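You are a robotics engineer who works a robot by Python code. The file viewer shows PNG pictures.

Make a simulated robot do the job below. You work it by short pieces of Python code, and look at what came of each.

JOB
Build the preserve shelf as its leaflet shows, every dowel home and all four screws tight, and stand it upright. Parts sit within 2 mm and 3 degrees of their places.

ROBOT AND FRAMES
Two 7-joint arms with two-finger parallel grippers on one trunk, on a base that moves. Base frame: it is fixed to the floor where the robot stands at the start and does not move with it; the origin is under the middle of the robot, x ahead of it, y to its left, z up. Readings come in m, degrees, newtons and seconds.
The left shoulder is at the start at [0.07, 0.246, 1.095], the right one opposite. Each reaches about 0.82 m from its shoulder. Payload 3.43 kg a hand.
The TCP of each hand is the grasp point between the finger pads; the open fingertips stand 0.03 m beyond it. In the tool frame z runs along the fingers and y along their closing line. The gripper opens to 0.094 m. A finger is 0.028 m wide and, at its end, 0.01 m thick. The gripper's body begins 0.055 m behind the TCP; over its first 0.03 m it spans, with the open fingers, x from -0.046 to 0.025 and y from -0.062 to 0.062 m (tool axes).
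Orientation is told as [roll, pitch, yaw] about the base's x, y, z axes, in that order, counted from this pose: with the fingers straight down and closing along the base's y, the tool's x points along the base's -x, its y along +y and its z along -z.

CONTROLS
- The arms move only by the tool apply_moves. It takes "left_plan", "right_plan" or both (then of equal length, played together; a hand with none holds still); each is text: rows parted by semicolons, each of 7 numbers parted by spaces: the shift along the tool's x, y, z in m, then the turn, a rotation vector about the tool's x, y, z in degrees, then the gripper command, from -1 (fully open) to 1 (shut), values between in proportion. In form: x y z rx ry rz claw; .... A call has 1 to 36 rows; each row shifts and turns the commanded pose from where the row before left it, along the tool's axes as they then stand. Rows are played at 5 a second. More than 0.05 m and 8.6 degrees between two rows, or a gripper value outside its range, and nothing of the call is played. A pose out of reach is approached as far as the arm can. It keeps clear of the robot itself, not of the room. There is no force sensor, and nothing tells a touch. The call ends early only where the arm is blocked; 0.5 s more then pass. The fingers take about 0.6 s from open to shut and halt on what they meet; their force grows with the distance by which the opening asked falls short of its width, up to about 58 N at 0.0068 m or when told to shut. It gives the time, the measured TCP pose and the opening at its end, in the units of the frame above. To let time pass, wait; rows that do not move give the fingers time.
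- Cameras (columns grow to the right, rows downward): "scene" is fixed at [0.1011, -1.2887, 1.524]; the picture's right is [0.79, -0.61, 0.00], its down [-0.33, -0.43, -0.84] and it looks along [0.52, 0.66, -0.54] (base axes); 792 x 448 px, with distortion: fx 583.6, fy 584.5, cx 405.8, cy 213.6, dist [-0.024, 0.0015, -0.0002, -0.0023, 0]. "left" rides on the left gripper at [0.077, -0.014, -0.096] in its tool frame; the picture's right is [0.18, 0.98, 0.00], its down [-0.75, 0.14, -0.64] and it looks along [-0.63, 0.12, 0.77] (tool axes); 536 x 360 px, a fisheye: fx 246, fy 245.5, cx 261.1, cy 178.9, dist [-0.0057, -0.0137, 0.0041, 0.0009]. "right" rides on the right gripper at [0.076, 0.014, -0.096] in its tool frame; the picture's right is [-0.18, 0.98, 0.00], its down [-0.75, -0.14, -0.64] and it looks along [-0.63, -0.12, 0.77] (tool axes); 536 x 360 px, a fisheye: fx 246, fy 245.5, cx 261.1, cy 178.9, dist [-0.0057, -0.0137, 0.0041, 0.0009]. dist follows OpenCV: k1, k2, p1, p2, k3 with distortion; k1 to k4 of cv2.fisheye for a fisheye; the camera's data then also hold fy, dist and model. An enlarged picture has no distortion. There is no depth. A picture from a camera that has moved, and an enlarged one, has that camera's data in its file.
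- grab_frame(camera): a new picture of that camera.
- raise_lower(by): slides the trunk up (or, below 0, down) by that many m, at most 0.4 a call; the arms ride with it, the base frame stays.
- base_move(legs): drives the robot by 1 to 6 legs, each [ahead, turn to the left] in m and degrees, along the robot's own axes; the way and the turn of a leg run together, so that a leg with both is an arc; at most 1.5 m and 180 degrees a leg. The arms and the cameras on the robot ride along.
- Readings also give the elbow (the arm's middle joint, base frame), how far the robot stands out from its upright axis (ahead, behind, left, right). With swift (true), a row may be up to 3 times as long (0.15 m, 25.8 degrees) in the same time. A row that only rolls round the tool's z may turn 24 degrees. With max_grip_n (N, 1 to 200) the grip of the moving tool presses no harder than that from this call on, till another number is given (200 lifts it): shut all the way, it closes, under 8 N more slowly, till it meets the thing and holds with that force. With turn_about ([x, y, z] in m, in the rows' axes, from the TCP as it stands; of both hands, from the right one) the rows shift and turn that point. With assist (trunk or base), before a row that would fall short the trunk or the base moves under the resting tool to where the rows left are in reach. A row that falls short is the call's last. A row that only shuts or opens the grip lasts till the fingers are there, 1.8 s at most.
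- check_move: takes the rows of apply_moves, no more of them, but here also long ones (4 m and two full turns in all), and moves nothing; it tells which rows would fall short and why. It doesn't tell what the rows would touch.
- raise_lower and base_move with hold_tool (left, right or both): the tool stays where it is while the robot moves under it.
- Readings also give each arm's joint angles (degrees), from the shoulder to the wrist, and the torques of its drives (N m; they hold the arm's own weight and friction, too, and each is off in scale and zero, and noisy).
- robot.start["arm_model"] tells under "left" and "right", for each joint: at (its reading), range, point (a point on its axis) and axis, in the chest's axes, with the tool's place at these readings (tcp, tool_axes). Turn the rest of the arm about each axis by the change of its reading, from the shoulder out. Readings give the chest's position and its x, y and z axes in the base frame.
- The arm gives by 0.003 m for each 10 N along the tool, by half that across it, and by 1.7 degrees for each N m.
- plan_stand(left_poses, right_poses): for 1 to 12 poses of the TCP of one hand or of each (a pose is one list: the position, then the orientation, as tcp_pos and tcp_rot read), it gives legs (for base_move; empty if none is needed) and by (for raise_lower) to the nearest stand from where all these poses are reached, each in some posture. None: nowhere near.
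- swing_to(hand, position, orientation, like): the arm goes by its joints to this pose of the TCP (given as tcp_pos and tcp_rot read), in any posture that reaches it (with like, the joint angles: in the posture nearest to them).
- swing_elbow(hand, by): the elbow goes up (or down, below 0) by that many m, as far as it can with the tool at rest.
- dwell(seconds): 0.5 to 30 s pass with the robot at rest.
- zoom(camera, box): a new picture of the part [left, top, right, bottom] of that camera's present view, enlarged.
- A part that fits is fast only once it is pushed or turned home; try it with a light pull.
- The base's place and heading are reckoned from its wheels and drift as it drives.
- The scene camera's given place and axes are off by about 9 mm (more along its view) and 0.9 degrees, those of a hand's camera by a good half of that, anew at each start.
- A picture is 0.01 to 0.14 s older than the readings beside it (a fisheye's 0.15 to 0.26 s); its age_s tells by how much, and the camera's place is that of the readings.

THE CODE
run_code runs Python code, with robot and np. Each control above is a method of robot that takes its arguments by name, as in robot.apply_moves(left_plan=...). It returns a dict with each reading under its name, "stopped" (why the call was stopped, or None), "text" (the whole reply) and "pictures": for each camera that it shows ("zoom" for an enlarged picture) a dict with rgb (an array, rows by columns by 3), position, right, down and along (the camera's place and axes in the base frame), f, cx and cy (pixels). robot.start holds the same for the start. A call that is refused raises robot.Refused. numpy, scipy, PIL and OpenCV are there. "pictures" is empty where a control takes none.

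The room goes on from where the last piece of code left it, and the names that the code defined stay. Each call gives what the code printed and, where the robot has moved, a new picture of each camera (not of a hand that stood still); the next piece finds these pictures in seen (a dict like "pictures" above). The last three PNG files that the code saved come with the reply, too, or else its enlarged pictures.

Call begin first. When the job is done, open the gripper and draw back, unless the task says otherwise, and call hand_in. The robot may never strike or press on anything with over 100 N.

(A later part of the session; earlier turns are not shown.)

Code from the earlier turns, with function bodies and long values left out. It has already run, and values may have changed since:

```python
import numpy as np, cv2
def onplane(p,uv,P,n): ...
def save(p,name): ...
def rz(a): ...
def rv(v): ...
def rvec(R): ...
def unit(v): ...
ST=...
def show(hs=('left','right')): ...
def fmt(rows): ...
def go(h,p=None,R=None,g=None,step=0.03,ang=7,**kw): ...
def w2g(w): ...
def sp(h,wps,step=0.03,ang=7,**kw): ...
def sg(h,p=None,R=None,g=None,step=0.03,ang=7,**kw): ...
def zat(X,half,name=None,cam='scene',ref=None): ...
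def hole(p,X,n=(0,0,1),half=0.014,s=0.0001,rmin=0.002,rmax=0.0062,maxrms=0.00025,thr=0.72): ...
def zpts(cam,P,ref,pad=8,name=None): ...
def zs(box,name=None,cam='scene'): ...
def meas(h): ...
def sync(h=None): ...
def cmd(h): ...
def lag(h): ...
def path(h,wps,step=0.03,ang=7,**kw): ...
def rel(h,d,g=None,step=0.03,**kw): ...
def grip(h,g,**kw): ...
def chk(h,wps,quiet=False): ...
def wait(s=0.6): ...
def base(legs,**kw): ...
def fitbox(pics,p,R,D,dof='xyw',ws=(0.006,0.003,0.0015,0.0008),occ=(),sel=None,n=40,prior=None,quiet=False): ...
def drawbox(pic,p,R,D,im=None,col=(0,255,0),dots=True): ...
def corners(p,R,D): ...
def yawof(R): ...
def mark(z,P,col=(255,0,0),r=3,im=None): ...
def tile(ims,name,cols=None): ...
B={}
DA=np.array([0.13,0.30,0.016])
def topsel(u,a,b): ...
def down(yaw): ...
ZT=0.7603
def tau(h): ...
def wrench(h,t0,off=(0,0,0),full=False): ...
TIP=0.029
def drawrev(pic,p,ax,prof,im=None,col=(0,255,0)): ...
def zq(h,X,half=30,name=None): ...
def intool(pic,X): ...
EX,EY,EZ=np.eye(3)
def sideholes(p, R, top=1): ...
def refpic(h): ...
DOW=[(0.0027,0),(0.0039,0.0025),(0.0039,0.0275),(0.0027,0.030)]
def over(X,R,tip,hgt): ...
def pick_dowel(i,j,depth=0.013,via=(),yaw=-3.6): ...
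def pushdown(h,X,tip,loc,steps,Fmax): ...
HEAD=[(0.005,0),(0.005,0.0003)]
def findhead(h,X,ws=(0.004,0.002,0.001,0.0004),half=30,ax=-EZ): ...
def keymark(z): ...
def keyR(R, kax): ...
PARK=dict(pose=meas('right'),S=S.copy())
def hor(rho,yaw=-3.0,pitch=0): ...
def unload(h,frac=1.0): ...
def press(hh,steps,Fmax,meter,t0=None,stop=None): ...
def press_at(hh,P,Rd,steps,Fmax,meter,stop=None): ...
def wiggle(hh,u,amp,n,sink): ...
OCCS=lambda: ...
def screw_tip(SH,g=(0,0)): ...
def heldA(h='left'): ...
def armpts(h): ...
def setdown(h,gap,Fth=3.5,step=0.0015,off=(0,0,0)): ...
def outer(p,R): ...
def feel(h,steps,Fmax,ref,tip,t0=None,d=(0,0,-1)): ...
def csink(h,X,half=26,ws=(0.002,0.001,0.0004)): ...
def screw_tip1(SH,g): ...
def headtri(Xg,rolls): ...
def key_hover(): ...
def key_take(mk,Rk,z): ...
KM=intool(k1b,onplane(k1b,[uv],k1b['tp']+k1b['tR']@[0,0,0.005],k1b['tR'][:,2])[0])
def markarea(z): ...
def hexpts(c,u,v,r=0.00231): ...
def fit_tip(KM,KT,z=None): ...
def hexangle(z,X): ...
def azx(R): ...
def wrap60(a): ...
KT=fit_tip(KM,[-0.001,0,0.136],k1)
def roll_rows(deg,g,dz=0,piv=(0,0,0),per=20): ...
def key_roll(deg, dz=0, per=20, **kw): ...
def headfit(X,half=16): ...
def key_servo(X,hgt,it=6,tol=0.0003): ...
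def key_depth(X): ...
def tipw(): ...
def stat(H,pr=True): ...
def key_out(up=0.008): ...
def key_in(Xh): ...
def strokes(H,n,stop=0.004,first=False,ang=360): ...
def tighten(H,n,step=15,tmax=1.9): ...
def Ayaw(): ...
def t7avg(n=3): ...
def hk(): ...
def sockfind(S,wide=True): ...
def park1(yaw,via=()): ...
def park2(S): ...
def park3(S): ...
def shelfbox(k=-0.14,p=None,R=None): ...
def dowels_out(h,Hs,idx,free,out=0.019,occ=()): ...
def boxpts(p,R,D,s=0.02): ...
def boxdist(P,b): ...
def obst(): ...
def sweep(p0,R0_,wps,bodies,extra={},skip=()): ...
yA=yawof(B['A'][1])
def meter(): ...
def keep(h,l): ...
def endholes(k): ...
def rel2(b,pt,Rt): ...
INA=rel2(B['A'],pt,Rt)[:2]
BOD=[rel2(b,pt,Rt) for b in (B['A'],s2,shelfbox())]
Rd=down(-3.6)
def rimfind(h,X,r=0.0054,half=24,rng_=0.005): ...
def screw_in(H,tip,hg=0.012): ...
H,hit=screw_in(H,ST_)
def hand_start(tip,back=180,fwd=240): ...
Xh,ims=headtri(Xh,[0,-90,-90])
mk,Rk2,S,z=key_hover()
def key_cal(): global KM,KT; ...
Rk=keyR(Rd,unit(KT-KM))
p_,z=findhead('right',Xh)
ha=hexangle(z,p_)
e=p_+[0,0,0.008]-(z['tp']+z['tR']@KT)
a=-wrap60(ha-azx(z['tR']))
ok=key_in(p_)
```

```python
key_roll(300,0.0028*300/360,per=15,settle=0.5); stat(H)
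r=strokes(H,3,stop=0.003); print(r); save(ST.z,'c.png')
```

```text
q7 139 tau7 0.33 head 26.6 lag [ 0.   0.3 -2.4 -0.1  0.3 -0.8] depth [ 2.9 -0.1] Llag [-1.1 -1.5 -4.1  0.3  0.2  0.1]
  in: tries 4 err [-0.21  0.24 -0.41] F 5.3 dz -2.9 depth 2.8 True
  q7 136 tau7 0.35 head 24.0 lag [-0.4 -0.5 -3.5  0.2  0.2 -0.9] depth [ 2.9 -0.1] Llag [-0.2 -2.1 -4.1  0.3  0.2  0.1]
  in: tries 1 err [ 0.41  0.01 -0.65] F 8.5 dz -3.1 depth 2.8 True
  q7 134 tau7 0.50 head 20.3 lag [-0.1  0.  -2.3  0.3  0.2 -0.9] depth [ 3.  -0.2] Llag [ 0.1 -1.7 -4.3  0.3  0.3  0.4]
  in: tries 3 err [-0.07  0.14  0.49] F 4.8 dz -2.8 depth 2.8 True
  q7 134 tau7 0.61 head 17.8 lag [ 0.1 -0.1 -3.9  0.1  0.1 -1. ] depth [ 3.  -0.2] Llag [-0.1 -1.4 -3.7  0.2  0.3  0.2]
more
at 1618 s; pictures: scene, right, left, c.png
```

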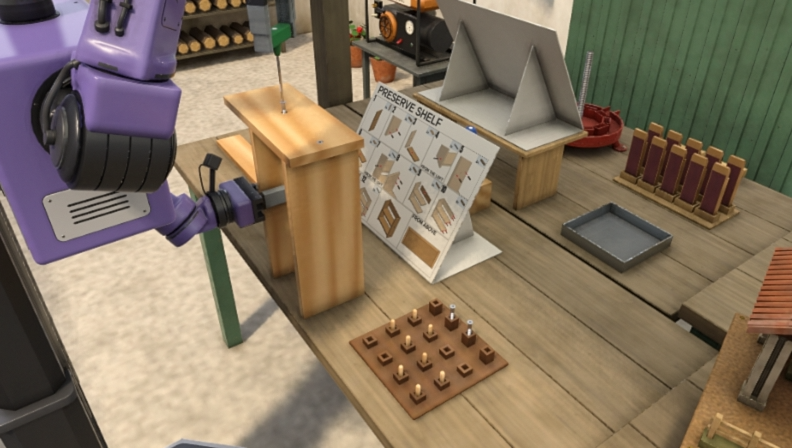

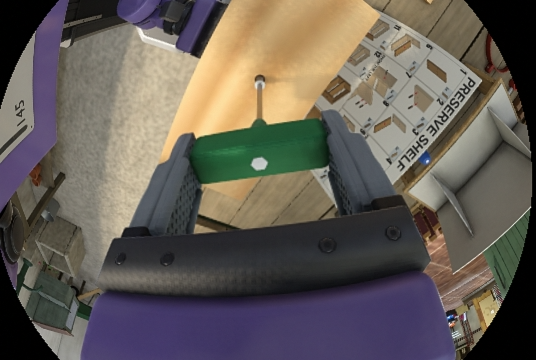

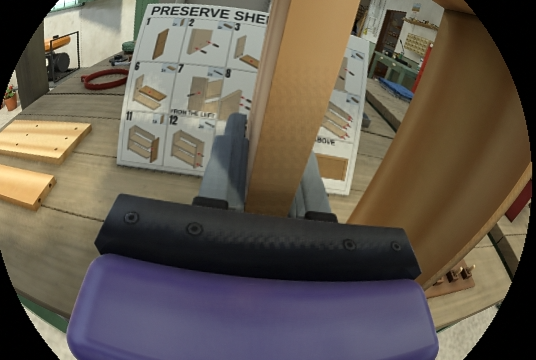

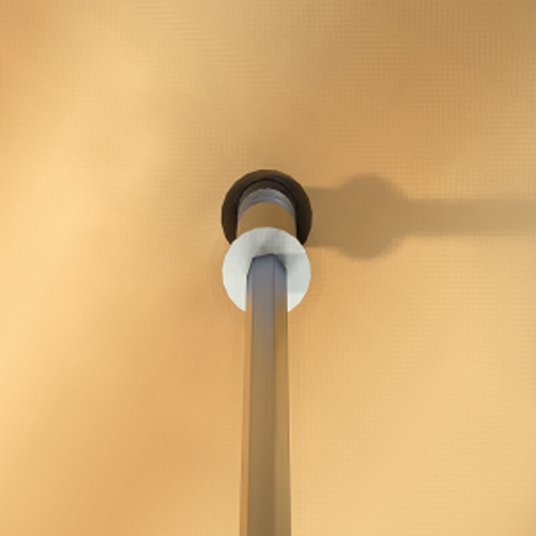

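```python
r=strokes(H,5,stop=0.003); print(r)
z2=zat(H+[0,0,0.004],22); tile([ST.z['rgb'],z2['rgb']],'a.png')
```

```text
in: tries 1 err [0.31 0.21 0.79] F 2.4 dz -4.5 depth 3.0 True
  q7 131 tau7 0.65 head 14.1 lag [-0.2 -0.1 -3.5  0.4  0.2 -1.4] depth [ 3.2 -0.2] Llag [-0.3 -0.8 -3.1  0.4  0.3  0.4]
  in: tries 1 err [-0.15  0.08  0.09] F 10.3 dz -2.4 depth 3.1 True
  q7 129 tau7 0.80 head 12.2 lag [-0.  -0.  -5.3  0.1  0.2 -1.4] depth [ 3.2 -0.2] Llag [ 0.1 -0.2 -3.1  0.2  0.3  0.5]
  in: tries 1 err [-0.2   0.38  0.82] F 3.5 dz -3.2 depth 3.2 True
  q7 128 tau7 0.88 head 8.4 lag [ 0.4  0.7 -3.7  0.2  0.2 -1.6] depth [ 3.3 -0.3] Llag [ 0.5  0.4 -3.2  0.3  0.3  1. ]
  in: tries 2 err [-0.12 -0.29  0.48] F 4.6 dz -2.9 depth 3.3 True
  q7 124 tau7 0.97 head 7.0 lag [ 0.3  0.5 -6.5  0.1  0.1 -1.9] depth [ 3.4 -0.3] Llag [ 0.2 -0.4 -4.2  0.3  0.3  0.9]
  in: tries 2 err [-0.43  0.01  0.66] F 1.6 dz -4.6 depth 3.5 True
  q7 121 tau7 1.04 head 3.7 lag [-0.1  0.6 -6.1  0.1  0.3 -2.2] depth [ 3.5 -0.3] Llag [-0.1 -0.1 -4.4  0.4  0.4  1.2]
more
at 1693 s; pictures: scene, right, a.png
```

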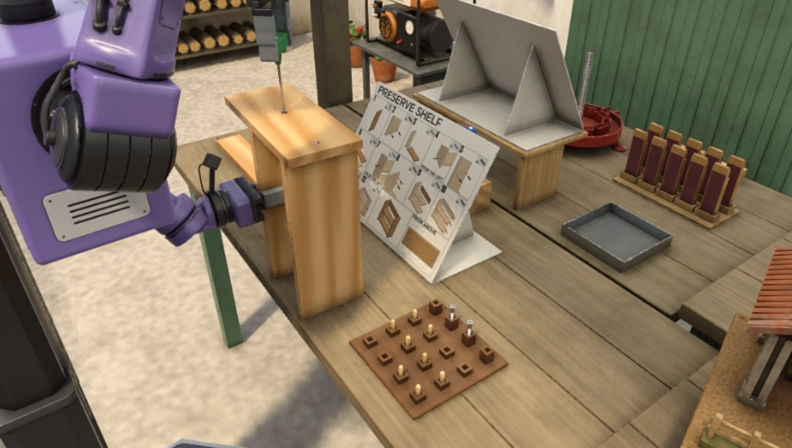

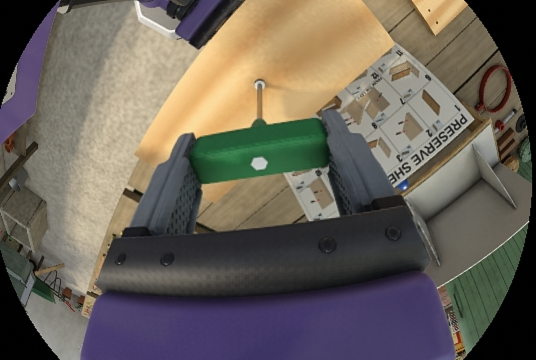

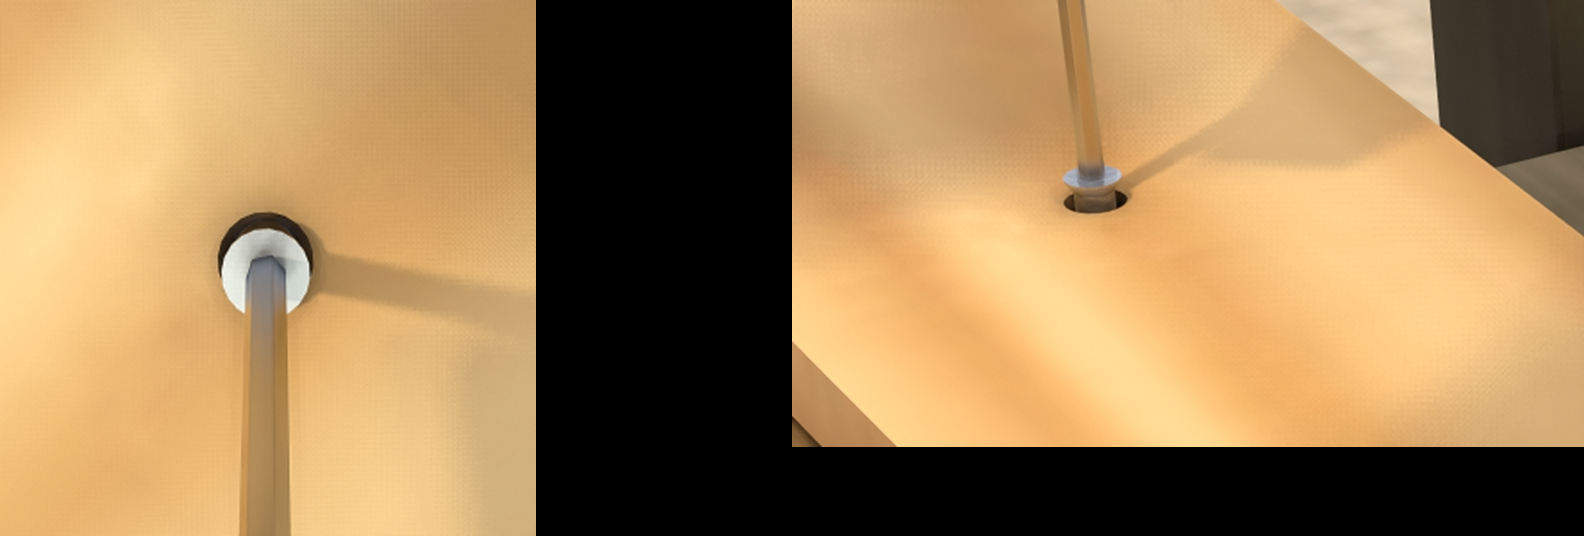

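```python
r=strokes(H,1,stop=-0.001); print(r)
z2=zat(H+[0,0,0.004],22); save(z2,'c.png')
Xh=key_out(); key_roll(-360,per=24,settle=0.6); ok=key_in(Xh)
if ok:
    l=lag('right')[2]; rel('right',[0,0,-max(0,l+6)/1000],free=False)
    key_roll(90,0.0007,per=15,settle=0.5); stat(H); tighten(H,10,15,1.45)
```

```text
in: tries 3 err [-0.14 -0.26 -0.57] F 6.4 dz -3.2 depth 3.6 True
  q7 119 tau7 1.09 head 0.8 lag [ 0.1  0.4 -6.   0.5  0.2 -2.2] depth [ 3.7 -0.3] Llag [ 0.2 -0.4 -4.   0.4  0.3  1.3]
more
  in: tries 3 err [-0.01 -0.25  0.88] F 3.7 dz -3.6 depth 3.6 True
  q7 -103 tau7 1.20 head -0.4 lag [ 0.3  0.5 -6.1  0.5  0.3 -2.2] depth [ 4.  -0.3] Llag [-0.3 -0.1 -3.4  0.3  0.4  1.3]
  +15 tau7 1.09 head -0.7 lagz -5.9 twist -2.2 Ltw 1.3 q7 -92 w 0.0749
  +30 tau7 1.14 head -0.6 lagz -6.1 twist -1.9 Ltw 1.3 q7 -80 w 0.0749
  +45 tau7 1.10 head -1.0 lagz -5.8 twist -2.2 Ltw 1.5 q7 -69 w 0.0749
  +60 tau7 1.10 head -0.4 lagz -6.6 twist -2.1 Ltw 1.4 q7 -57 w 0.0749
  +75 tau7 1.17 head -1.2 lagz -5.9 twist -2.2 Ltw 1.4 q7 -46 w 0.0749
  +90 tau7 1.09 head -1.2 lagz -6.0 twist -2.1 Ltw 1.3 q7 -34 w 0.0749
  +105 tau7 1.06 head -1.6 lagz -5.7 twist -2.0 Ltw 1.4 q7 -23 w 0.0749
  +120 tau7 1.54 head -0.7 lagz -6.7 twist -2.8 Ltw 2.0 q7 -12 w 0.0749
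at 1736 s; pictures: scene, right, left, c.png
```

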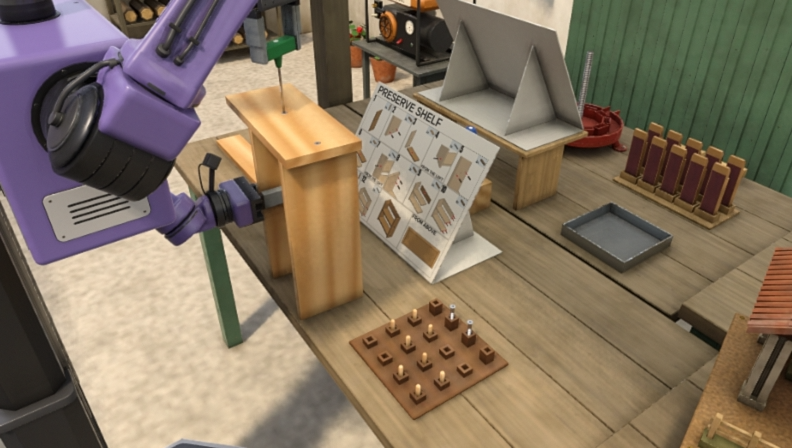

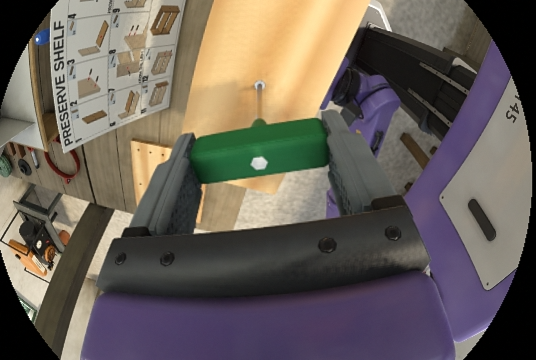

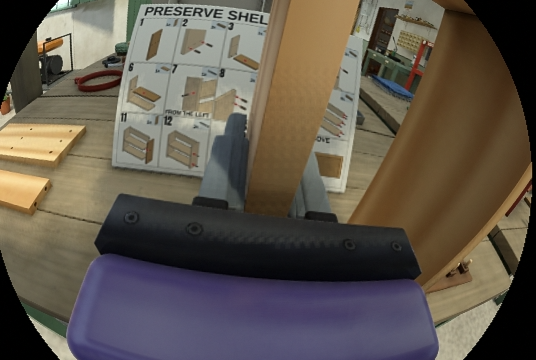

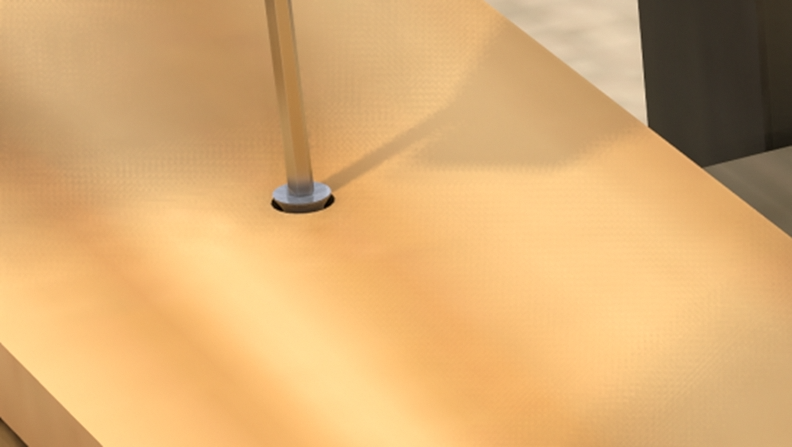

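```python
def snug(H,target=2.42,nmax=8,step=5):
    last=t7avg(2); print('start %.2f'%last)
    for k in range(nmax):
        key_roll(step,0.0027*step/360,per=5,settle=0.5); t=t7avg(3); print('  +%d tau %.2f twist %.1f Ltw %.1f lagz %.1f'%((k+1)*step,t,lag('right')[5],lag('left')[5],lag('right')[2]))
        if t>target or t<last-0.12 or ST.bad: break
        last=t
def unwind():
    for k in range(7):
        key_roll(-3,per=3,settle=0.5); t=tau('right')[6]
        if t<0.35: break
    print('unwound',3*(k+1),t); return key_out(0.03)
snug(H)
z=zq('right',H,14); z2=zat(H,22); tile([z['rgb'],z2['rgb']],'b.png')
```

```text
start 1.54
  +5 tau 1.65 twist -3.1 Ltw 2.4 lagz -6.2
  +10 tau 1.83 twist -3.5 Ltw 2.7 lagz -5.9
  +15 tau 1.97 twist -3.7 Ltw 3.1 lagz -6.9
  +20 tau 2.17 twist -4.1 Ltw 3.6 lagz -6.5
  +25 tau 2.60 twist -4.7 Ltw 4.0 lagz -6.8
at 1751 s; pictures: scene, right, left, b.png
```

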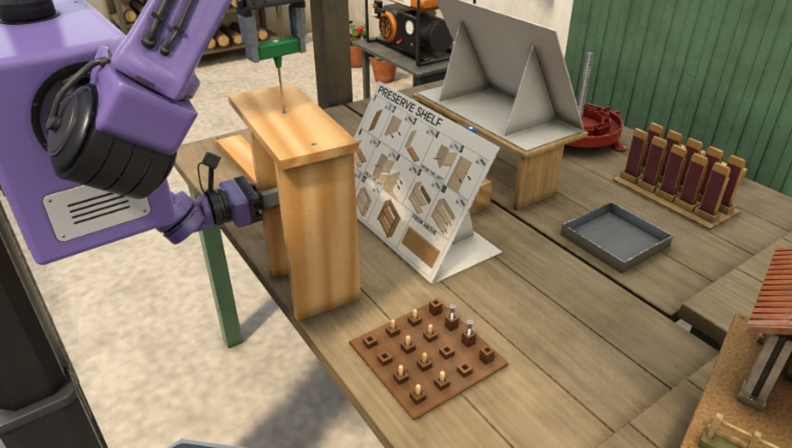

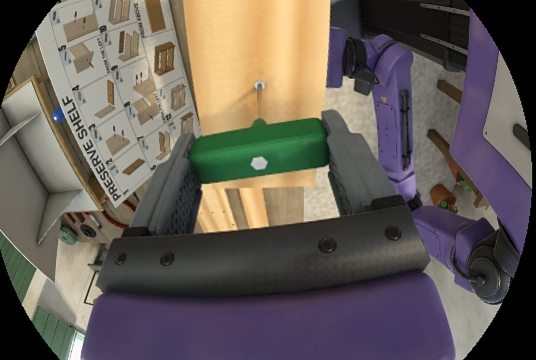

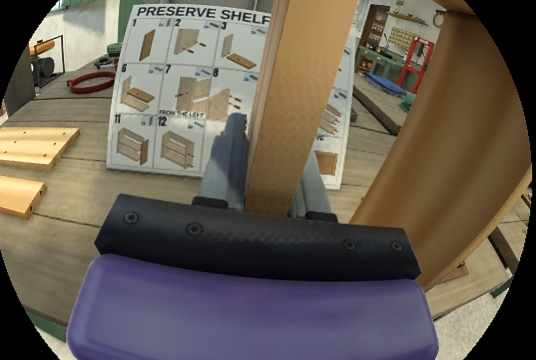

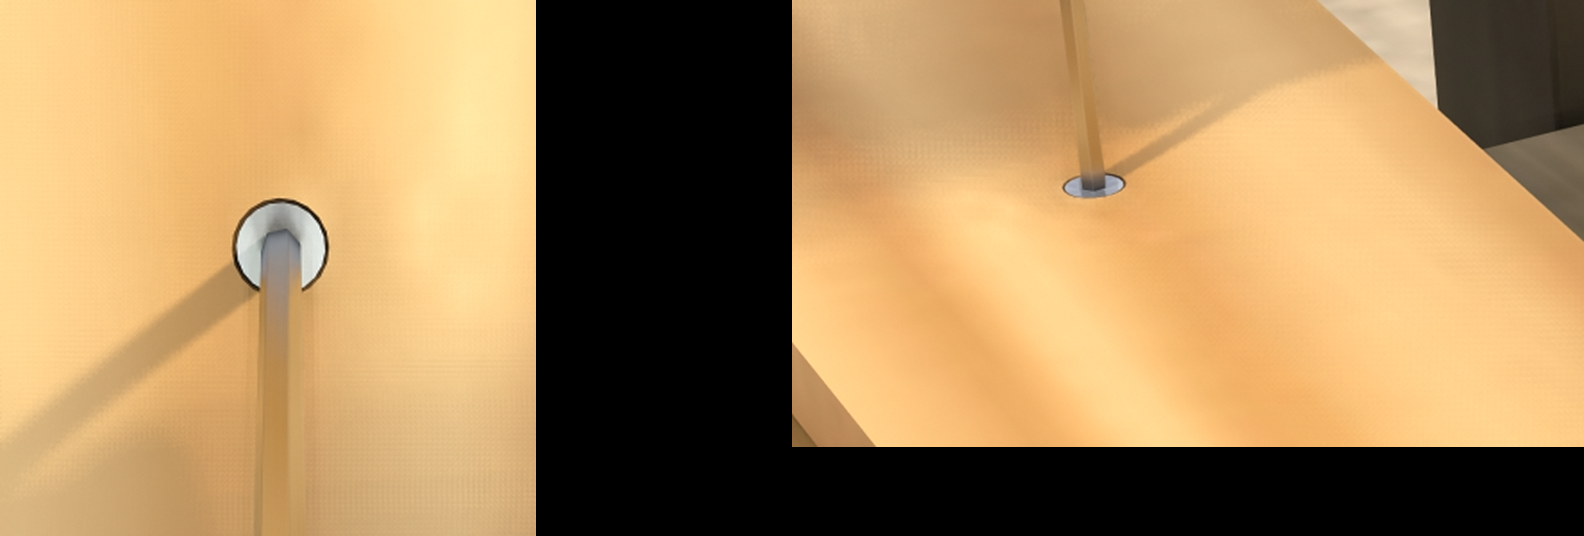

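```python
Xh=unwind(); wait(0.5); sync('right')
z=zq('right',H,14); z2=zat(H,22); tile([z['rgb'],z2['rgb']],'b.png')
S1=park1(-93.6,via=[(cmd('right')[0]+[0,0,0.03],down(20)),(np.array([0.57,-0.66,1.30]),down(-30)),(np.array([0.63,-0.80,1.2]),down(-93.6))])
save(ST.im,'c.png'); show(['right'])
```

```text
unwound 9 0.32
socket [-0.5784 -0.6018  0.    ] tip err [  0.0959  -1.2674 -22.2161]
right [0.6516, -0.8261, 0.9463] [0.0, -0.2, -93.7] w 0.0749 q [121.0, 49.2, 25.8, 91.7, -50.0, -61.1, 131.2] el [0.3878, -0.8964, 1.3312]
base [0.1466, -0.4329, -2.0] chest [0.1482, -0.4318, 1.2535] t 1769.2
at 1769 s; pictures: scene, right, b.png, c.png
```

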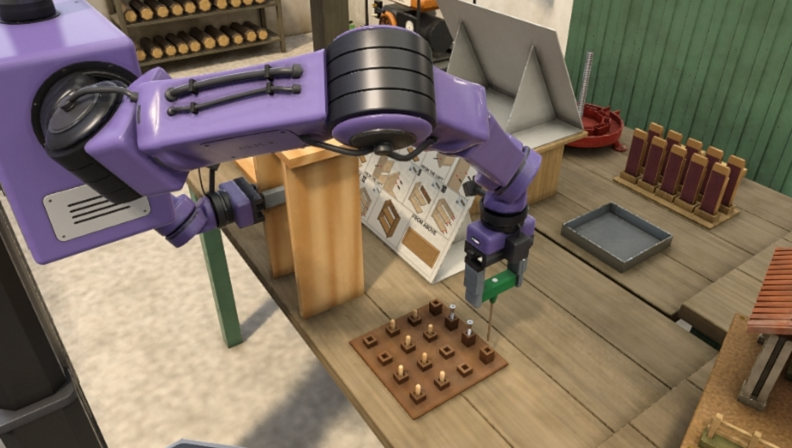

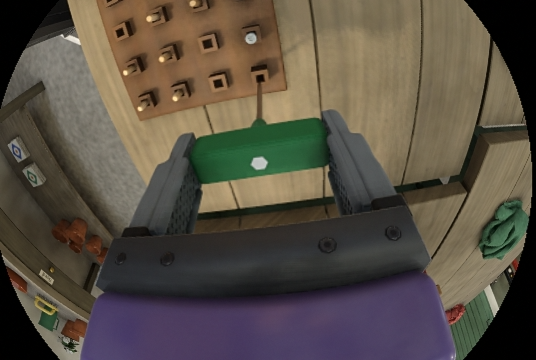

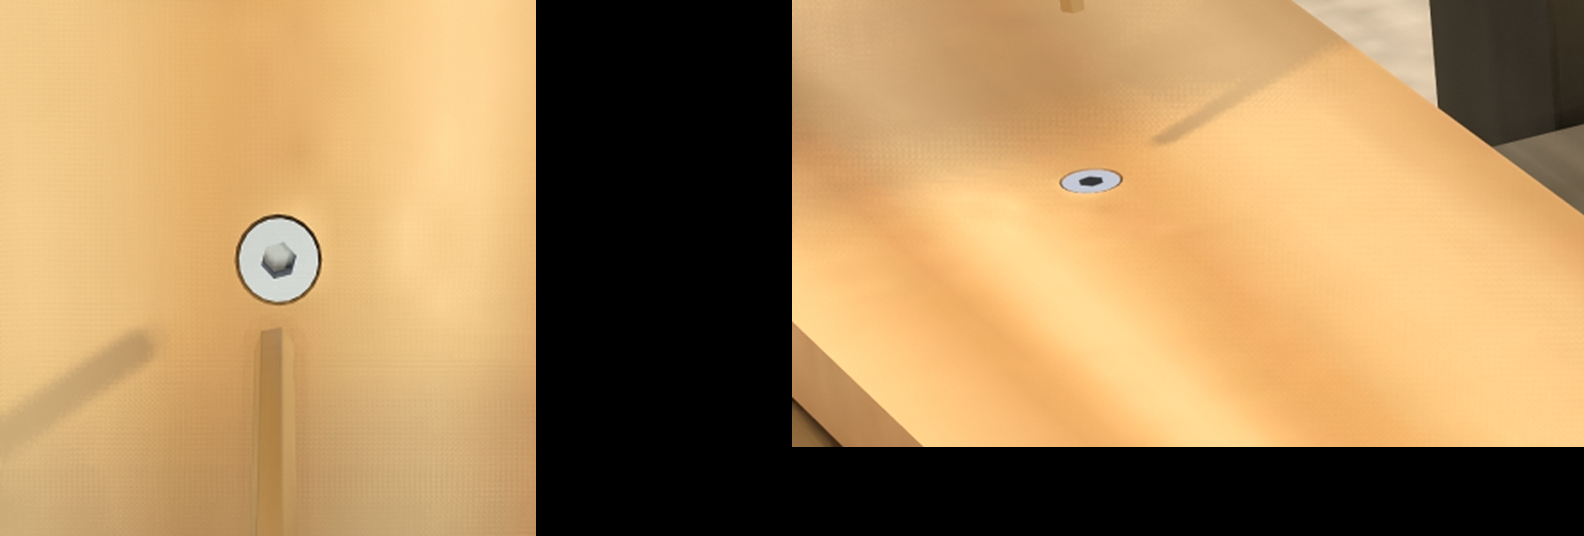

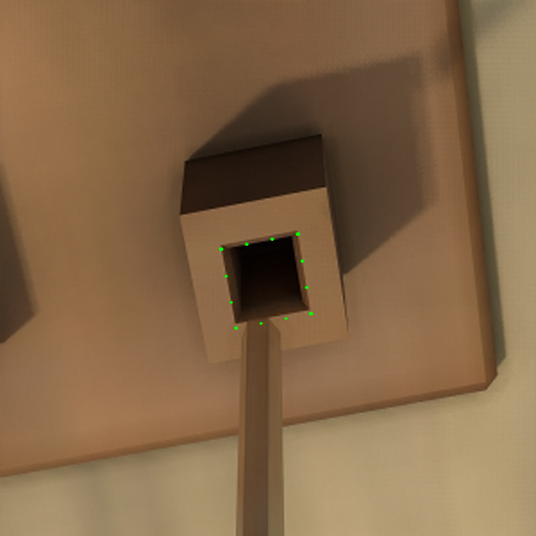

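```python
S1=park2(S1); d=(tipw()-S1)[2]; print(d)
if d<-0.0175:
    rel('right',[0,0,0.0007],free=False,settle=0.5); park3(S1)
z2=zat(S1+[0,0,0.04],50); save(z2,'c.png')
```

```text
err [  0.1  -1.3 -18.2]
 err [-0.4 -0.5  0.5]
  tip [ 0.1  0.7 -3.9] F [0.  0.  0.6] lag [ 0.6 -0.3 -1.1 -0.   0.2  0.1]
  tip [  0.8   0.7 -11.2] F [-0.2 -0.3  1.1] lag [-0.1 -0.4 -0.8  0.   0.2  0. ]
  tip [  0.6   0.2 -18.1] F [0.1 0.1 0.1] lag [-0.   0.1 -0.9  0.   0.2  0.1]
leaned [ 0.4 -1.1 -1.  -0.1  0.1  0.1]
  tip [ -1.4   3.5 -18.5] F [0.3 0.2 0.5] lag [ 0.6 -1.4 -1.2 -0.1  0.1  0.1]
  tip [ -1.5   3.1 -18.8] F [ 0.9 -0.1  0.1] lag [ 1.  -1.2 -1.9 -0.   0.2  0.1]
  tip [ -1.5   3.5 -19.1] F [0.3 0.3 0.9] lag [ 0.6 -1.4 -2.5 -0.2  0.1  0.1]
  tip [ -1.7   3.2 -19.9] F [1.1 0.1 3.2] lag [ 1.3 -1.  -2.8 -0.1  0.2  0.2]
-0.019936480299098558
at 1786 s; pictures: scene, right, c.png
```

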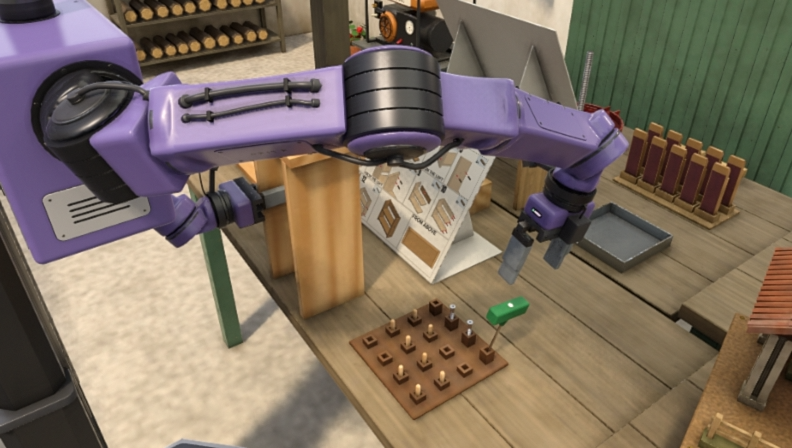

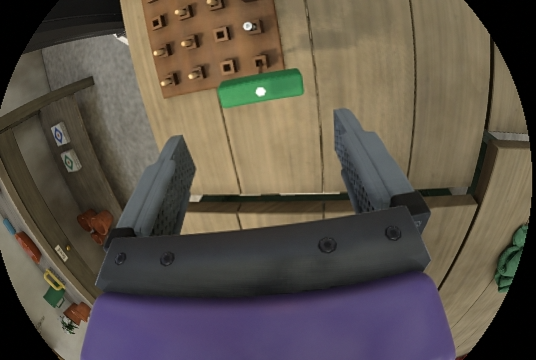

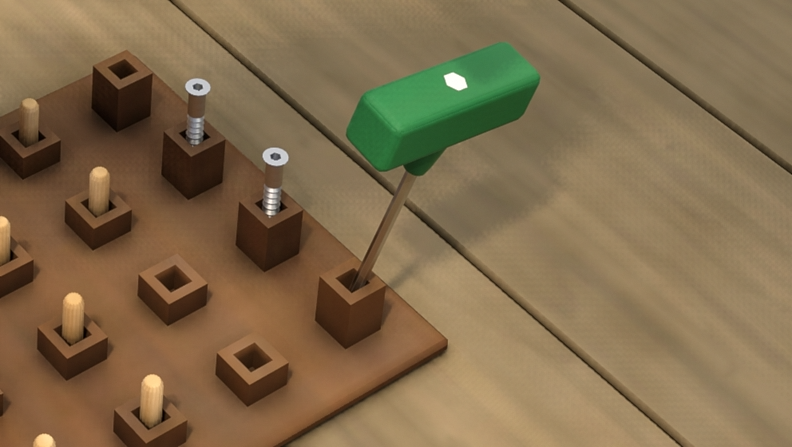

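```python
sg('right',[0.62,-0.84,1.16],down(-30)); sg('right',None,down(-3.6))
print(np.round(lag('left'),1)); p,R=meas('left'); 
go('left',p+[0,0,0.004],hor(-180,yA),free=False); sg('left',p+[0,0,0.04],step=0.01,settle=0.5)
base([[-0.135,0]],hold_tool='left')
P1=np.array([0.526,-0.39,1.04]); W=[(P1,hor(-180,yA)),(None,hor(-90,yA)),(None,hor(0,yA))]
if sweep(*cmd('left'),W,BOD)>0.025 and chk('left',W):
    path('left',W[:1],step=0.02); path('left',W[1:2],ang=5); assert not ST.bad; path('left',W[2:],ang=5,settle=0.6)
show(); pa,Ra=heldA(); print(pa,rvec(Ra),corners(pa,Ra,DA)[::2,2]-ZT)
```

```text
[ 1.4 -0.4 -4.2  0.3  0.4  0.1]
base [0.007, -0.4261, -2.1] out [0.546, 0.272, 0.433, 0.579]
clear {'table': 0.036, 'key': 0.203, 'tray': 0.106, 'leaf': 0.105, 'nbr': 0.513}
every row is in reach
left [0.5246, -0.3893, 1.041] [-95.7, -88.7, 90.9] w 0.02 q [44.3, 35.3, 95.6, 117.6, -71.4, 93.8, -114.7] el [0.2724, -0.0451, 1.0745]
right [0.4844, -0.8345, 1.1574] [0.1, 0.0, -3.8] w 0.09 q [139.5, 67.7, 46.0, 99.1, -37.2, -110.1, 62.0] el [0.1599, -0.9373, 1.3366]
base [0.0071, -0.4261, -2.1] chest [0.012, -0.4258, 1.2501] t 1808.8
[ 0.5465 -0.3775  0.8982] [-1.4044 -0.159  -4.6368] [0.1333 0.126  0.1338 0.1265]
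at 1809 s; pictures: scene, right, left
```

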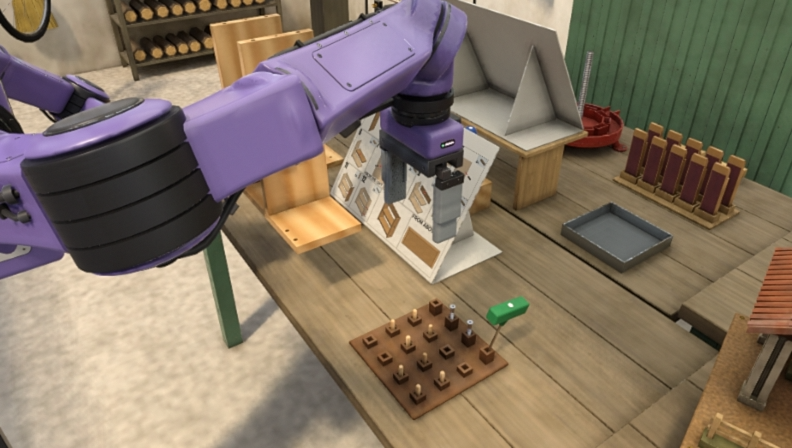

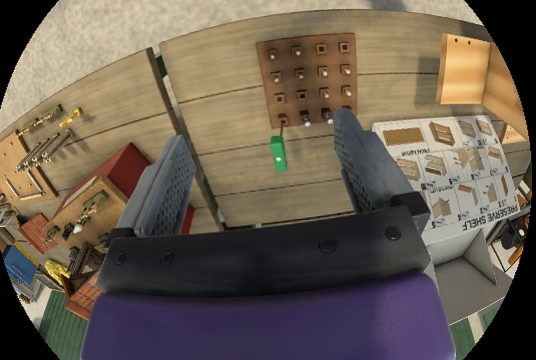

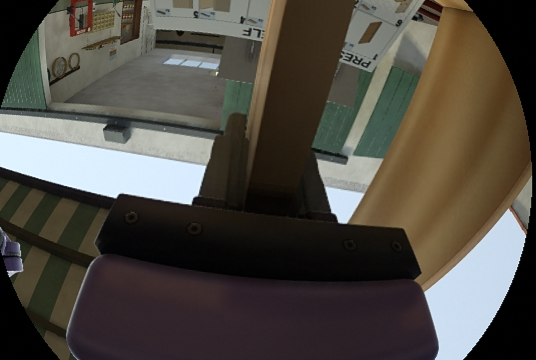

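```python
def level(h,bodyR,want,it=2):
    for k in range(it):
        pt,Rt=meas(h); r=rvec(want@(Rt@bodyR).T); print('level',np.round(r,2))
        if np.abs(r).max()<0.25: break
        p,R=cmd(h); go(h,p,rv(r)@R,free=False,settle=0.6)
sg('left',cmd('left')[0]-[0,0,0.10],step=0.015,settle=0.6,free=False)
level('left',INA[1],rz(-3.8))
pa,Ra=heldA(); g=corners(pa,Ra,DA)[:,2].min()-ZT; print(pa,g)
ok=setdown('left',g,Fth=7.0,off=INA[0]); pa,Ra=heldA(); print(ok,corners(pa,Ra,DA)[::2,2]-ZT,np.round(lag('left'),1))
if ok:
    unload('left'); grip('left',w2g(0.028),settle=0.5); grip('left',w2g(0.05),settle=0.5); sync('left')
    p,R=cmd('left'); sp('left',[(p-R[:,2]*0.105,None,None,0.02)],settle=0.5); show(['left'])
```

```text
level [ 0.2  -0.06  0.73]
level [-0.27  0.06 -0.11]
[ 0.5451 -0.3724  0.7999] 0.030586606248603876
   [ 0.4 -0.1 -0.2] 0.6 z 0.9136
   [ 0.6 -0.2 -0.4] 0.9 z 0.9118
   [ 1.1 -0.7  4.4] -0.4 z 0.9116
   [ 1.8 -1.2  9.3] -1.3 z 0.9110
True [-0.      0.0017 -0.0002  0.0015] [ 0.2  0.2 -3.4 -1.  -0.2 -0.2]
unloaded [ 1.6  0.1 -2.  -0.6  0.  -0.1]
left [0.4191, -0.3826, 0.9134] [80.5, -89.0, -84.2] w 0.05 q [28.6, 33.0, 84.6, 109.1, -97.1, 104.2, -109.0] el [0.2153, -0.055, 1.0243]
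base [0.0071, -0.4261, -2.1] chest [0.01, -0.4258, 1.2516] t 1826.9
at 1827 s; pictures: scene, left
```

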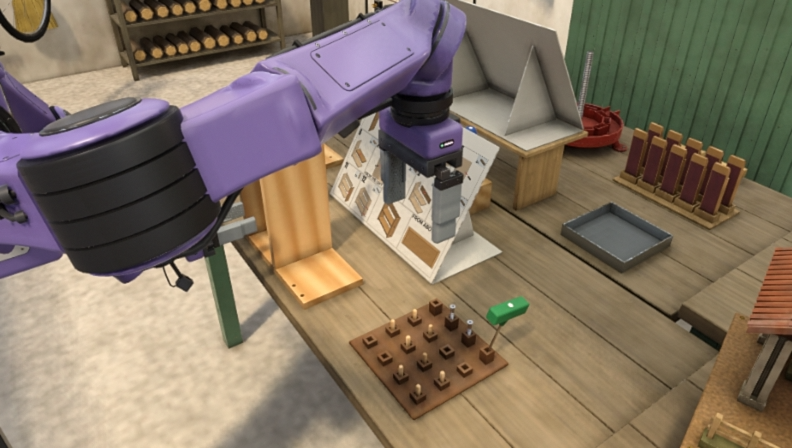

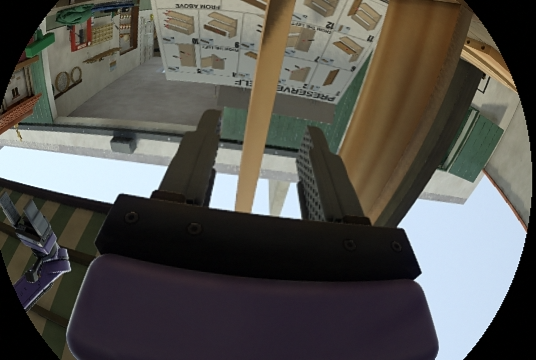

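```python
B['A']=(np.r_[pa[:2],ZT+0.008],rz(yawof(Ra)),DA)
sp('left',[(np.array([0.41,-0.15,0.96]),hor(0,-3.8)),(np.array([0.41,-0.04,1.02]),None)])
Rq=down(86.2)
sp('right',[(np.array([0.48,-0.68,1.0]),down(45),w2g(0.028)),(np.array([0.485,-0.52,0.87]),Rq)],settle=0.6); show(['right'])
OCC=[shelfbox(),shelfbox(0)]
src='''
def cornerpts(): p,R,D=B['A']; return np.array([p+R@np.array([x,y,0.008]) for x in(-0.066,0.0) for y in(-0.151,-0.07)])
def locA(h='right',ws=(0.004,0.002,0.001,0.0005),occ=None,upd_=False):
    z=zpts(h,cornerpts(),refpic(h),10); p0,R0_,D=B['A']
    p,R,D=fitbox([z],p0,R0_,D,dof='xyw',ws=ws,sel=topsel,occ=OCC if occ is None else occ,quiet=True,prior=[6,6,1,1,1,1.5],n=80); ST.im=drawbox(z,p,R,D); ST.z=z
    if upd_: B['A']=(p,R,D); return z['tp'],z['tR']
    Q=R0_@R.T; return p0+Q@(z['tp']-p),Q@z['tR']
def put_dowel2(X,tip,Rd,loc,out=0.019,Fmax=28,first=0.007):
    h='right'
    for k in range(6):
        pt,Rt=loc(); e=np.array(X)+[0,0,0.002]-(pt+Rt@tip); print(' err',np.round(e*1000,2))
        if np.linalg.norm(e[:2])<0.0005 and abs(e[2])<0.0012: break
        if k<5: rel(h,e*(1 if k==0 else 0.7),step=0.008,free=False,settle=0.6)
    if np.linalg.norm(e[:2])>0.001: raise RuntimeError('not aligned')
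    rel(h,[e[0]*.5,e[1]*.5,e[2]],free=False)
    o=pushdown(h,X,tip,loc,[first],30)
    if o[-1][0][2]>-2.2: rel(h,[0,0,0.008],free=False); raise RuntimeError('did not enter')
    o=pushdown(h,X,tip,loc,[0.007,0.004],16)
    l=lag(h); rel(h,-l[:3]/1000*[0,0,1],step=0.005,free=False,settle=0.5)
    grip(h,w2g(0.022),settle=0.5); rel(h,[0,0,0.024],step=0.011)
    grip(h,1,settle=0.5); pt,Rt=loc(); e=X-(pt+Rt@np.array([0,0,TIP])); e[2]+=0.030+o[-1][0][2]/1000+0.003; rel(h,e,step=0.01,settle=0.5,free=False)
    return press_dowel(X,loc,out,Fmax)
def press_dowel(X,loc,out,Fmax):
    h='right'; t0=tau(h); last=None
    for k in range(8):
        l=lag(h)[2]; d=0.008 if k==0 else float(np.clip((Fmax/2.2+l)/1000+0.001,0.002,0.006))
        rel(h,[0,0,-d],step=0.002,free=False,settle=0.5); pt,Rt=loc(); e=(pt+Rt@np.array([0,0,TIP])-X)*1000; F=wrench(h,t0)
        print('  press tip',np.round(e,2),'F',np.round(F,1))
        if ST.bad or F[2]>Fmax+10 or (F[2]>Fmax and e[2]<out*1000+0.9): break
    rel(h,[0,0,0.05],step=0.01); return e[2]
'''
open('lib29.py','w').write(src); exec(src)
print(B['A'][0]); locA(ws=(0.008,0.004,0.002,0.001,0.0005),upd_=True); print(B['A'][0],yawof(B['A'][1])); Hs=sideholes(*B['A'][:2]); OCC=[shelfbox(),shelfbox(0)]
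for k in (0,1):
    o=hole(ST.z,Hs[k]); print(k,None if o is None else (o['X']-Hs[k])*1000)
save(ST.im,'c.png')
```

```text
right [0.4839, -0.5196, 0.8704] [0.0, 0.0, 86.4] w 0.0277 q [88.6, 22.2, 58.9, 90.6, -72.9, -68.7, -0.3] el [0.3444, -0.7695, 1.2355]
base [0.0071, -0.4261, -2.1] chest [0.0113, -0.4267, 1.2585] t 1834.9
[ 0.5458 -0.3734  0.7683]
[ 0.5471 -0.3736  0.7683] -3.415818575217416
0 [ 0.1126 -0.0012  0.    ]
1 [0.1142 0.0071 0.    ]
at 1835 s; pictures: scene, right, left, c.png
```

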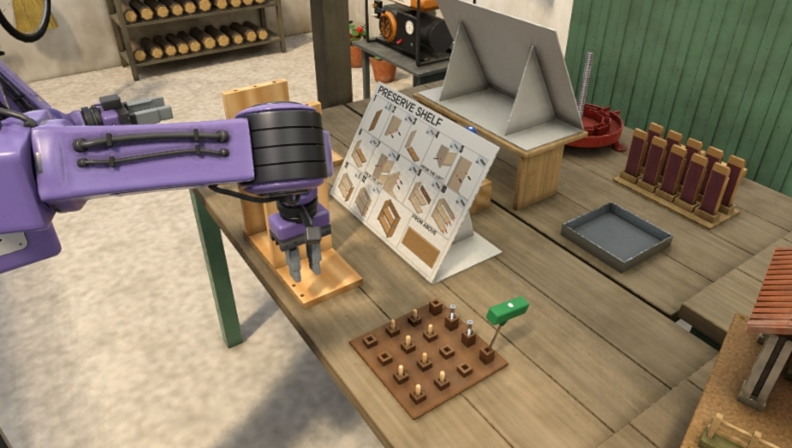

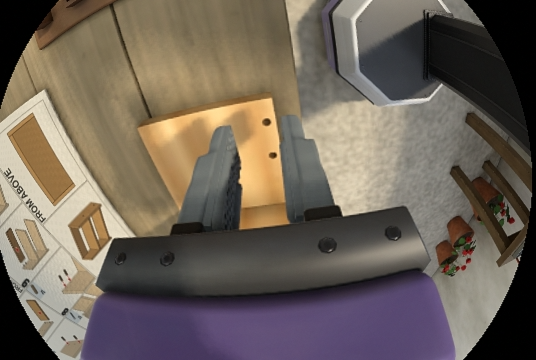

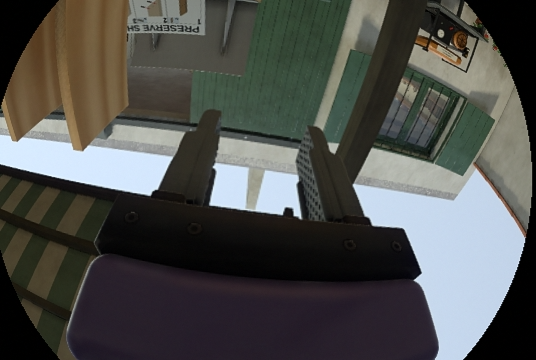

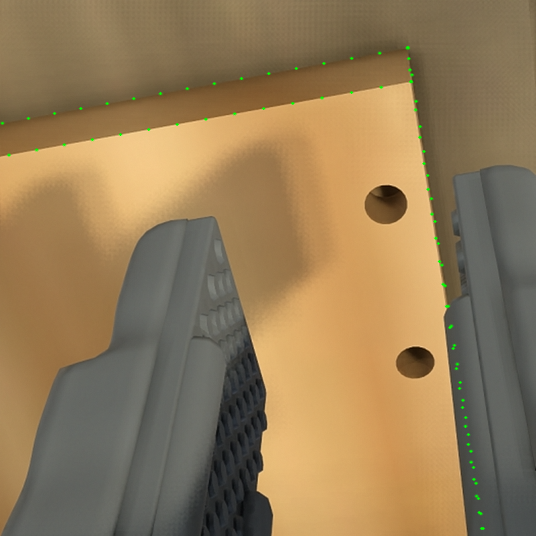

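```python
DIN=pick_dowel(0,2,via=[(np.array([0.49,-0.62,0.90]),down(45)),(np.array([0.505,-0.72,0.89]),Rd)]); print(DIN); ims=list(ST.ims)
sp('right',[(np.array([0.49,-0.66,0.88]),down(45)),(over(Hs[1],Rq,DIN,0.03)+[0,-0.06,0],Rq),(over(Hs[1],Rq,DIN,0.02)+[0,-0.015,0],Rq,None,0.015)],settle=0.6); show(['right'])
print(np.round(armpts('right'),3))
zl=zs([0,0,200,300],None,'left'); z2=zat(Hs[1]+[0,0,0.17],120); tile([ims[1],z2['rgb']],'a.png')
```

```text
rev n=70 inl=1.00 rms=0.068 moved [-2.8954  2.5741]
dowel in tool [-0.3539 -0.5552 16.2448]
[-0.0004  0.      0.0462]
right [0.4828, -0.4776, 0.8425] [0.1, 0.0, 86.1] w 0.0061 q [86.0, 13.7, 58.1, 83.5, -72.2, -66.8, 1.2] el [0.3566, -0.727, 1.2161]
base [0.0071, -0.4261, -2.1] chest [0.0103, -0.4261, 1.2504] t 1848.4
[[ 0.074 -0.605  1.251]
 [ 0.072 -0.674  1.251]
 [ 0.155 -0.698  1.245]
 [ 0.356 -0.728  1.215]
 [ 0.415 -0.655  1.156]
 [ 0.483 -0.477  1.032]
 [ 0.483 -0.477  0.977]]
at 1848 s; pictures: scene, right, a.png
```

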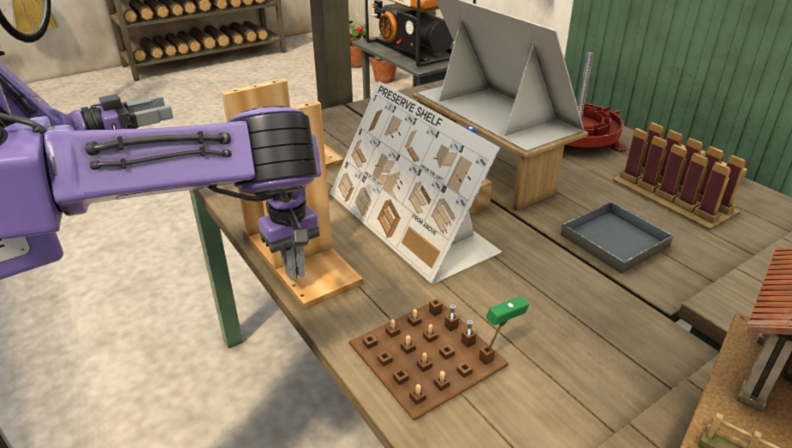

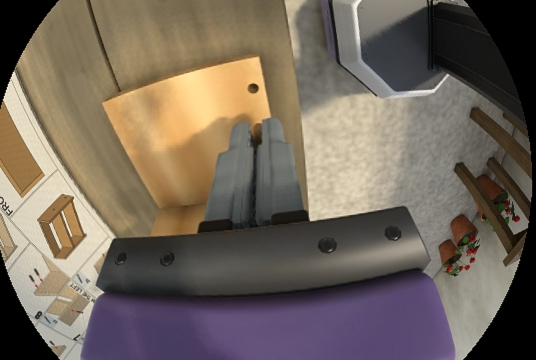

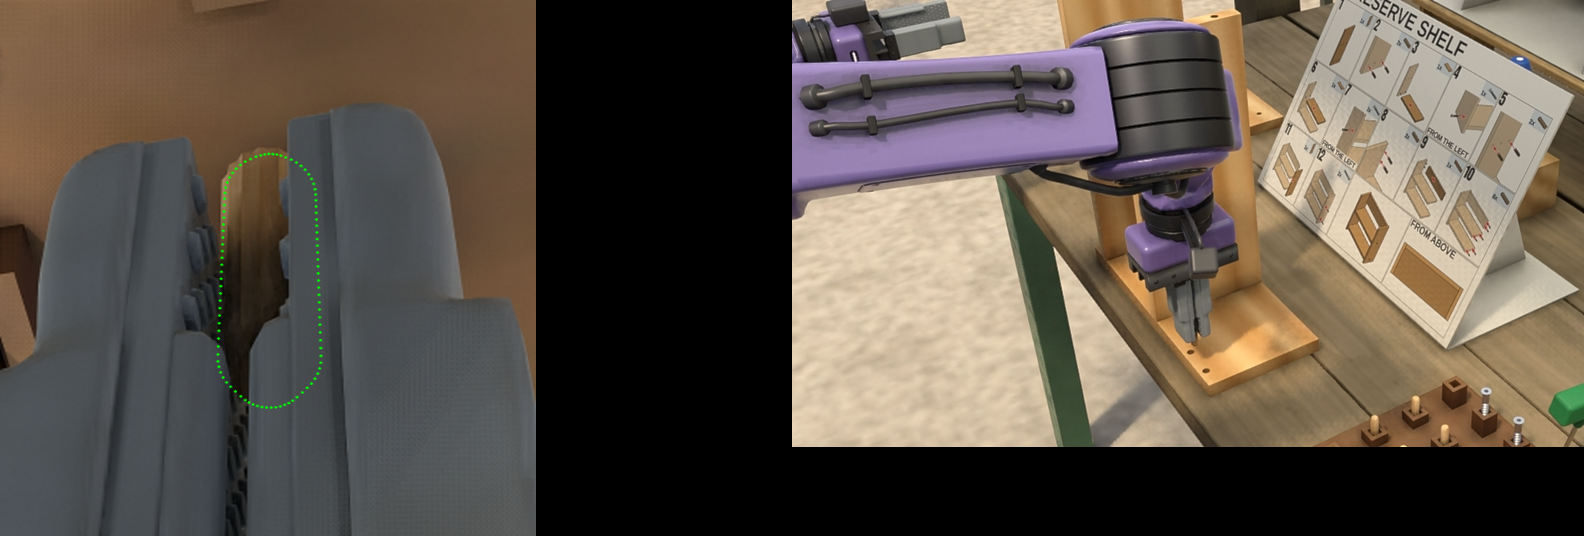

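```python
rel('right',[0,0.015,0],step=0.005,settle=0.6); print(np.round(lag('right'),1))
r=put_dowel2(Hs[1],DIN,Rq,locA); print(r)
rel('right',[0,-0.03,0],settle=0.6); locA(upd_=True); print(B['A'][0],yawof(B['A'][1])); Hs=sideholes(*B['A'][:2]); save(drawrev(ST.z,Hs[1]+[0,0,0.019],-EZ,DOW,ST.im),'c.png')
```

```text
[ 0.8 -0.9  0.4 -0.  -0.   0. ]
 err [  1.03  -1.02 -17.38]
 err [-0.58  0.39 -0.69]
 err [-0.62  0.42 -0.68]
 err [-0.67  0.23  0.81]
 err [-0.75  0.06  0.12]
 err [0.48 0.18 0.25]
  cmd -7.0 tip [ 0.16  1.22 -4.26] F [2.  2.7 2.1]
  cmd -7.0 tip [ 0.22  1.22 -7.45] F [-1.1 -1.8  8.2]
  cmd -11.0 tip [ 0.24  1.12 -9.21] F [-1.4 -2.8 13.7]
  press tip [-0.35  0.83 22.3 ] F [-2.  -3.8 15.8]
  press tip [-0.32  0.82 19.75] F [-4.2 -4.3 23. ]
  press tip [-0.28  0.9  19.06] F [-5.5 -5.8 31.9]
19.055838813014535
[ 0.5463 -0.3736  0.7683] -3.6125595611988053
at 1874 s; pictures: scene, right, left, c.png
```

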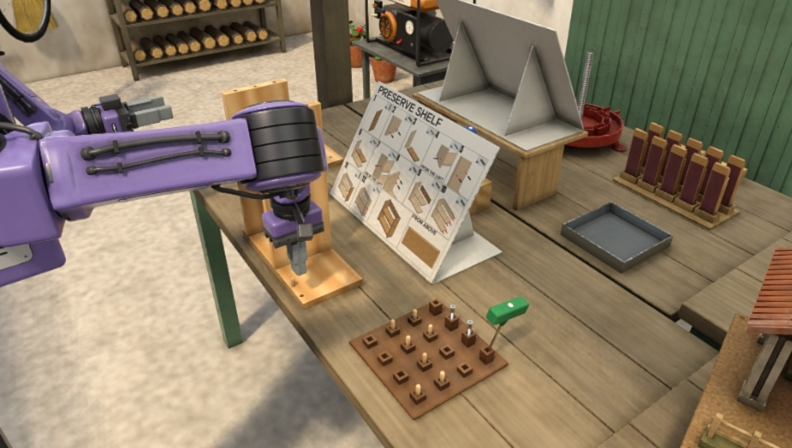

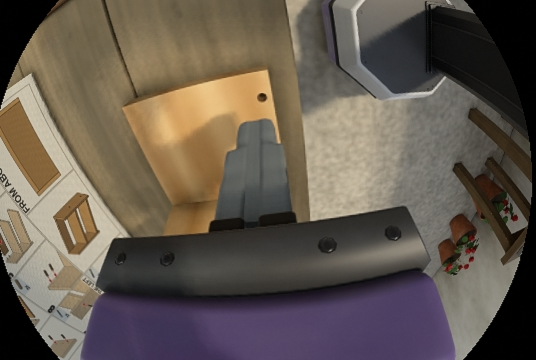

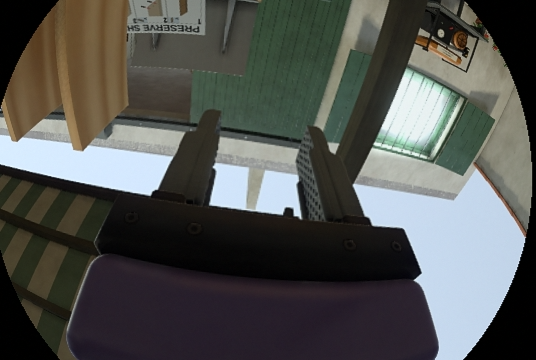

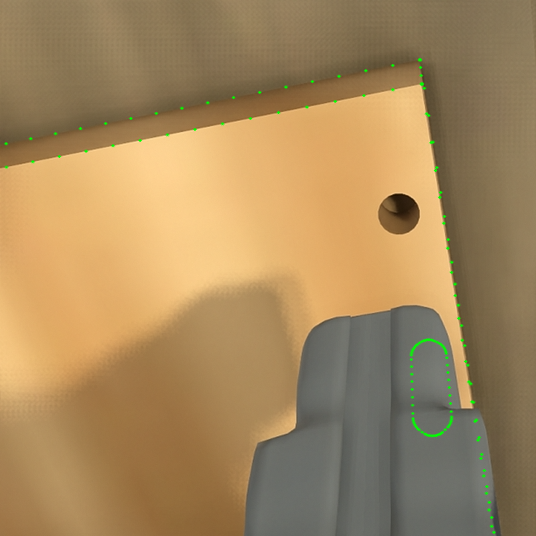

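```python
DIN=pick_dowel(0,3,via=[(np.array([0.49,-0.62,0.90]),down(45),w2g(0.028)),(np.array([0.505,-0.76,0.89]),Rd)]); print(DIN); ims=list(ST.ims); DIN=DIN+[0.0006,0,0]
sp('right',[(np.array([0.49,-0.66,0.88]),down(45)),(over(Hs[0],Rq,DIN,0.04)+[0,-0.03,0],Rq),(over(Hs[0],Rq,DIN,0.02),Rq,None,0.015)],settle=0.6)
r=put_dowel2(Hs[0],DIN,Rq,locA); print(r)
tile([ims[1],ST.im],'a.png')
```

```text
rev n=73 inl=1.00 rms=0.068 moved [-0.9453  0.2087]
dowel in tool [ 0.4644 -0.4025 17.1832]
[0.0005 0.     0.0472]
 err [ -0.44  -1.24 -16.56]
 err [-0.96  0.84 -0.67]
 err [-1.09  0.39  0.67]
 err [ 0.05  0.94 -0.82]
 err [ 0.69  0.08 -0.59]
 err [ 0.69  0.11 -0.56]
  cmd -7.0 tip [ 0.71  0.38 -3.59] F [ 0.7 -0.3  1.7]
  cmd -7.0 tip [  0.81   0.43 -10.47] F [-0.9  0.9  5.9]
  cmd -11.0 tip [  0.94   1.67 -12.93] F [-3.   0.   7.2]
  press tip [ 0.09  1.67 20.46] F [ 1.  -0.4 15.4]
  press tip [-0.6   1.61 19.28] F [-2.7 -2.8 28.6]
19.28025430702396
at 1908 s; pictures: scene, right, a.png
```

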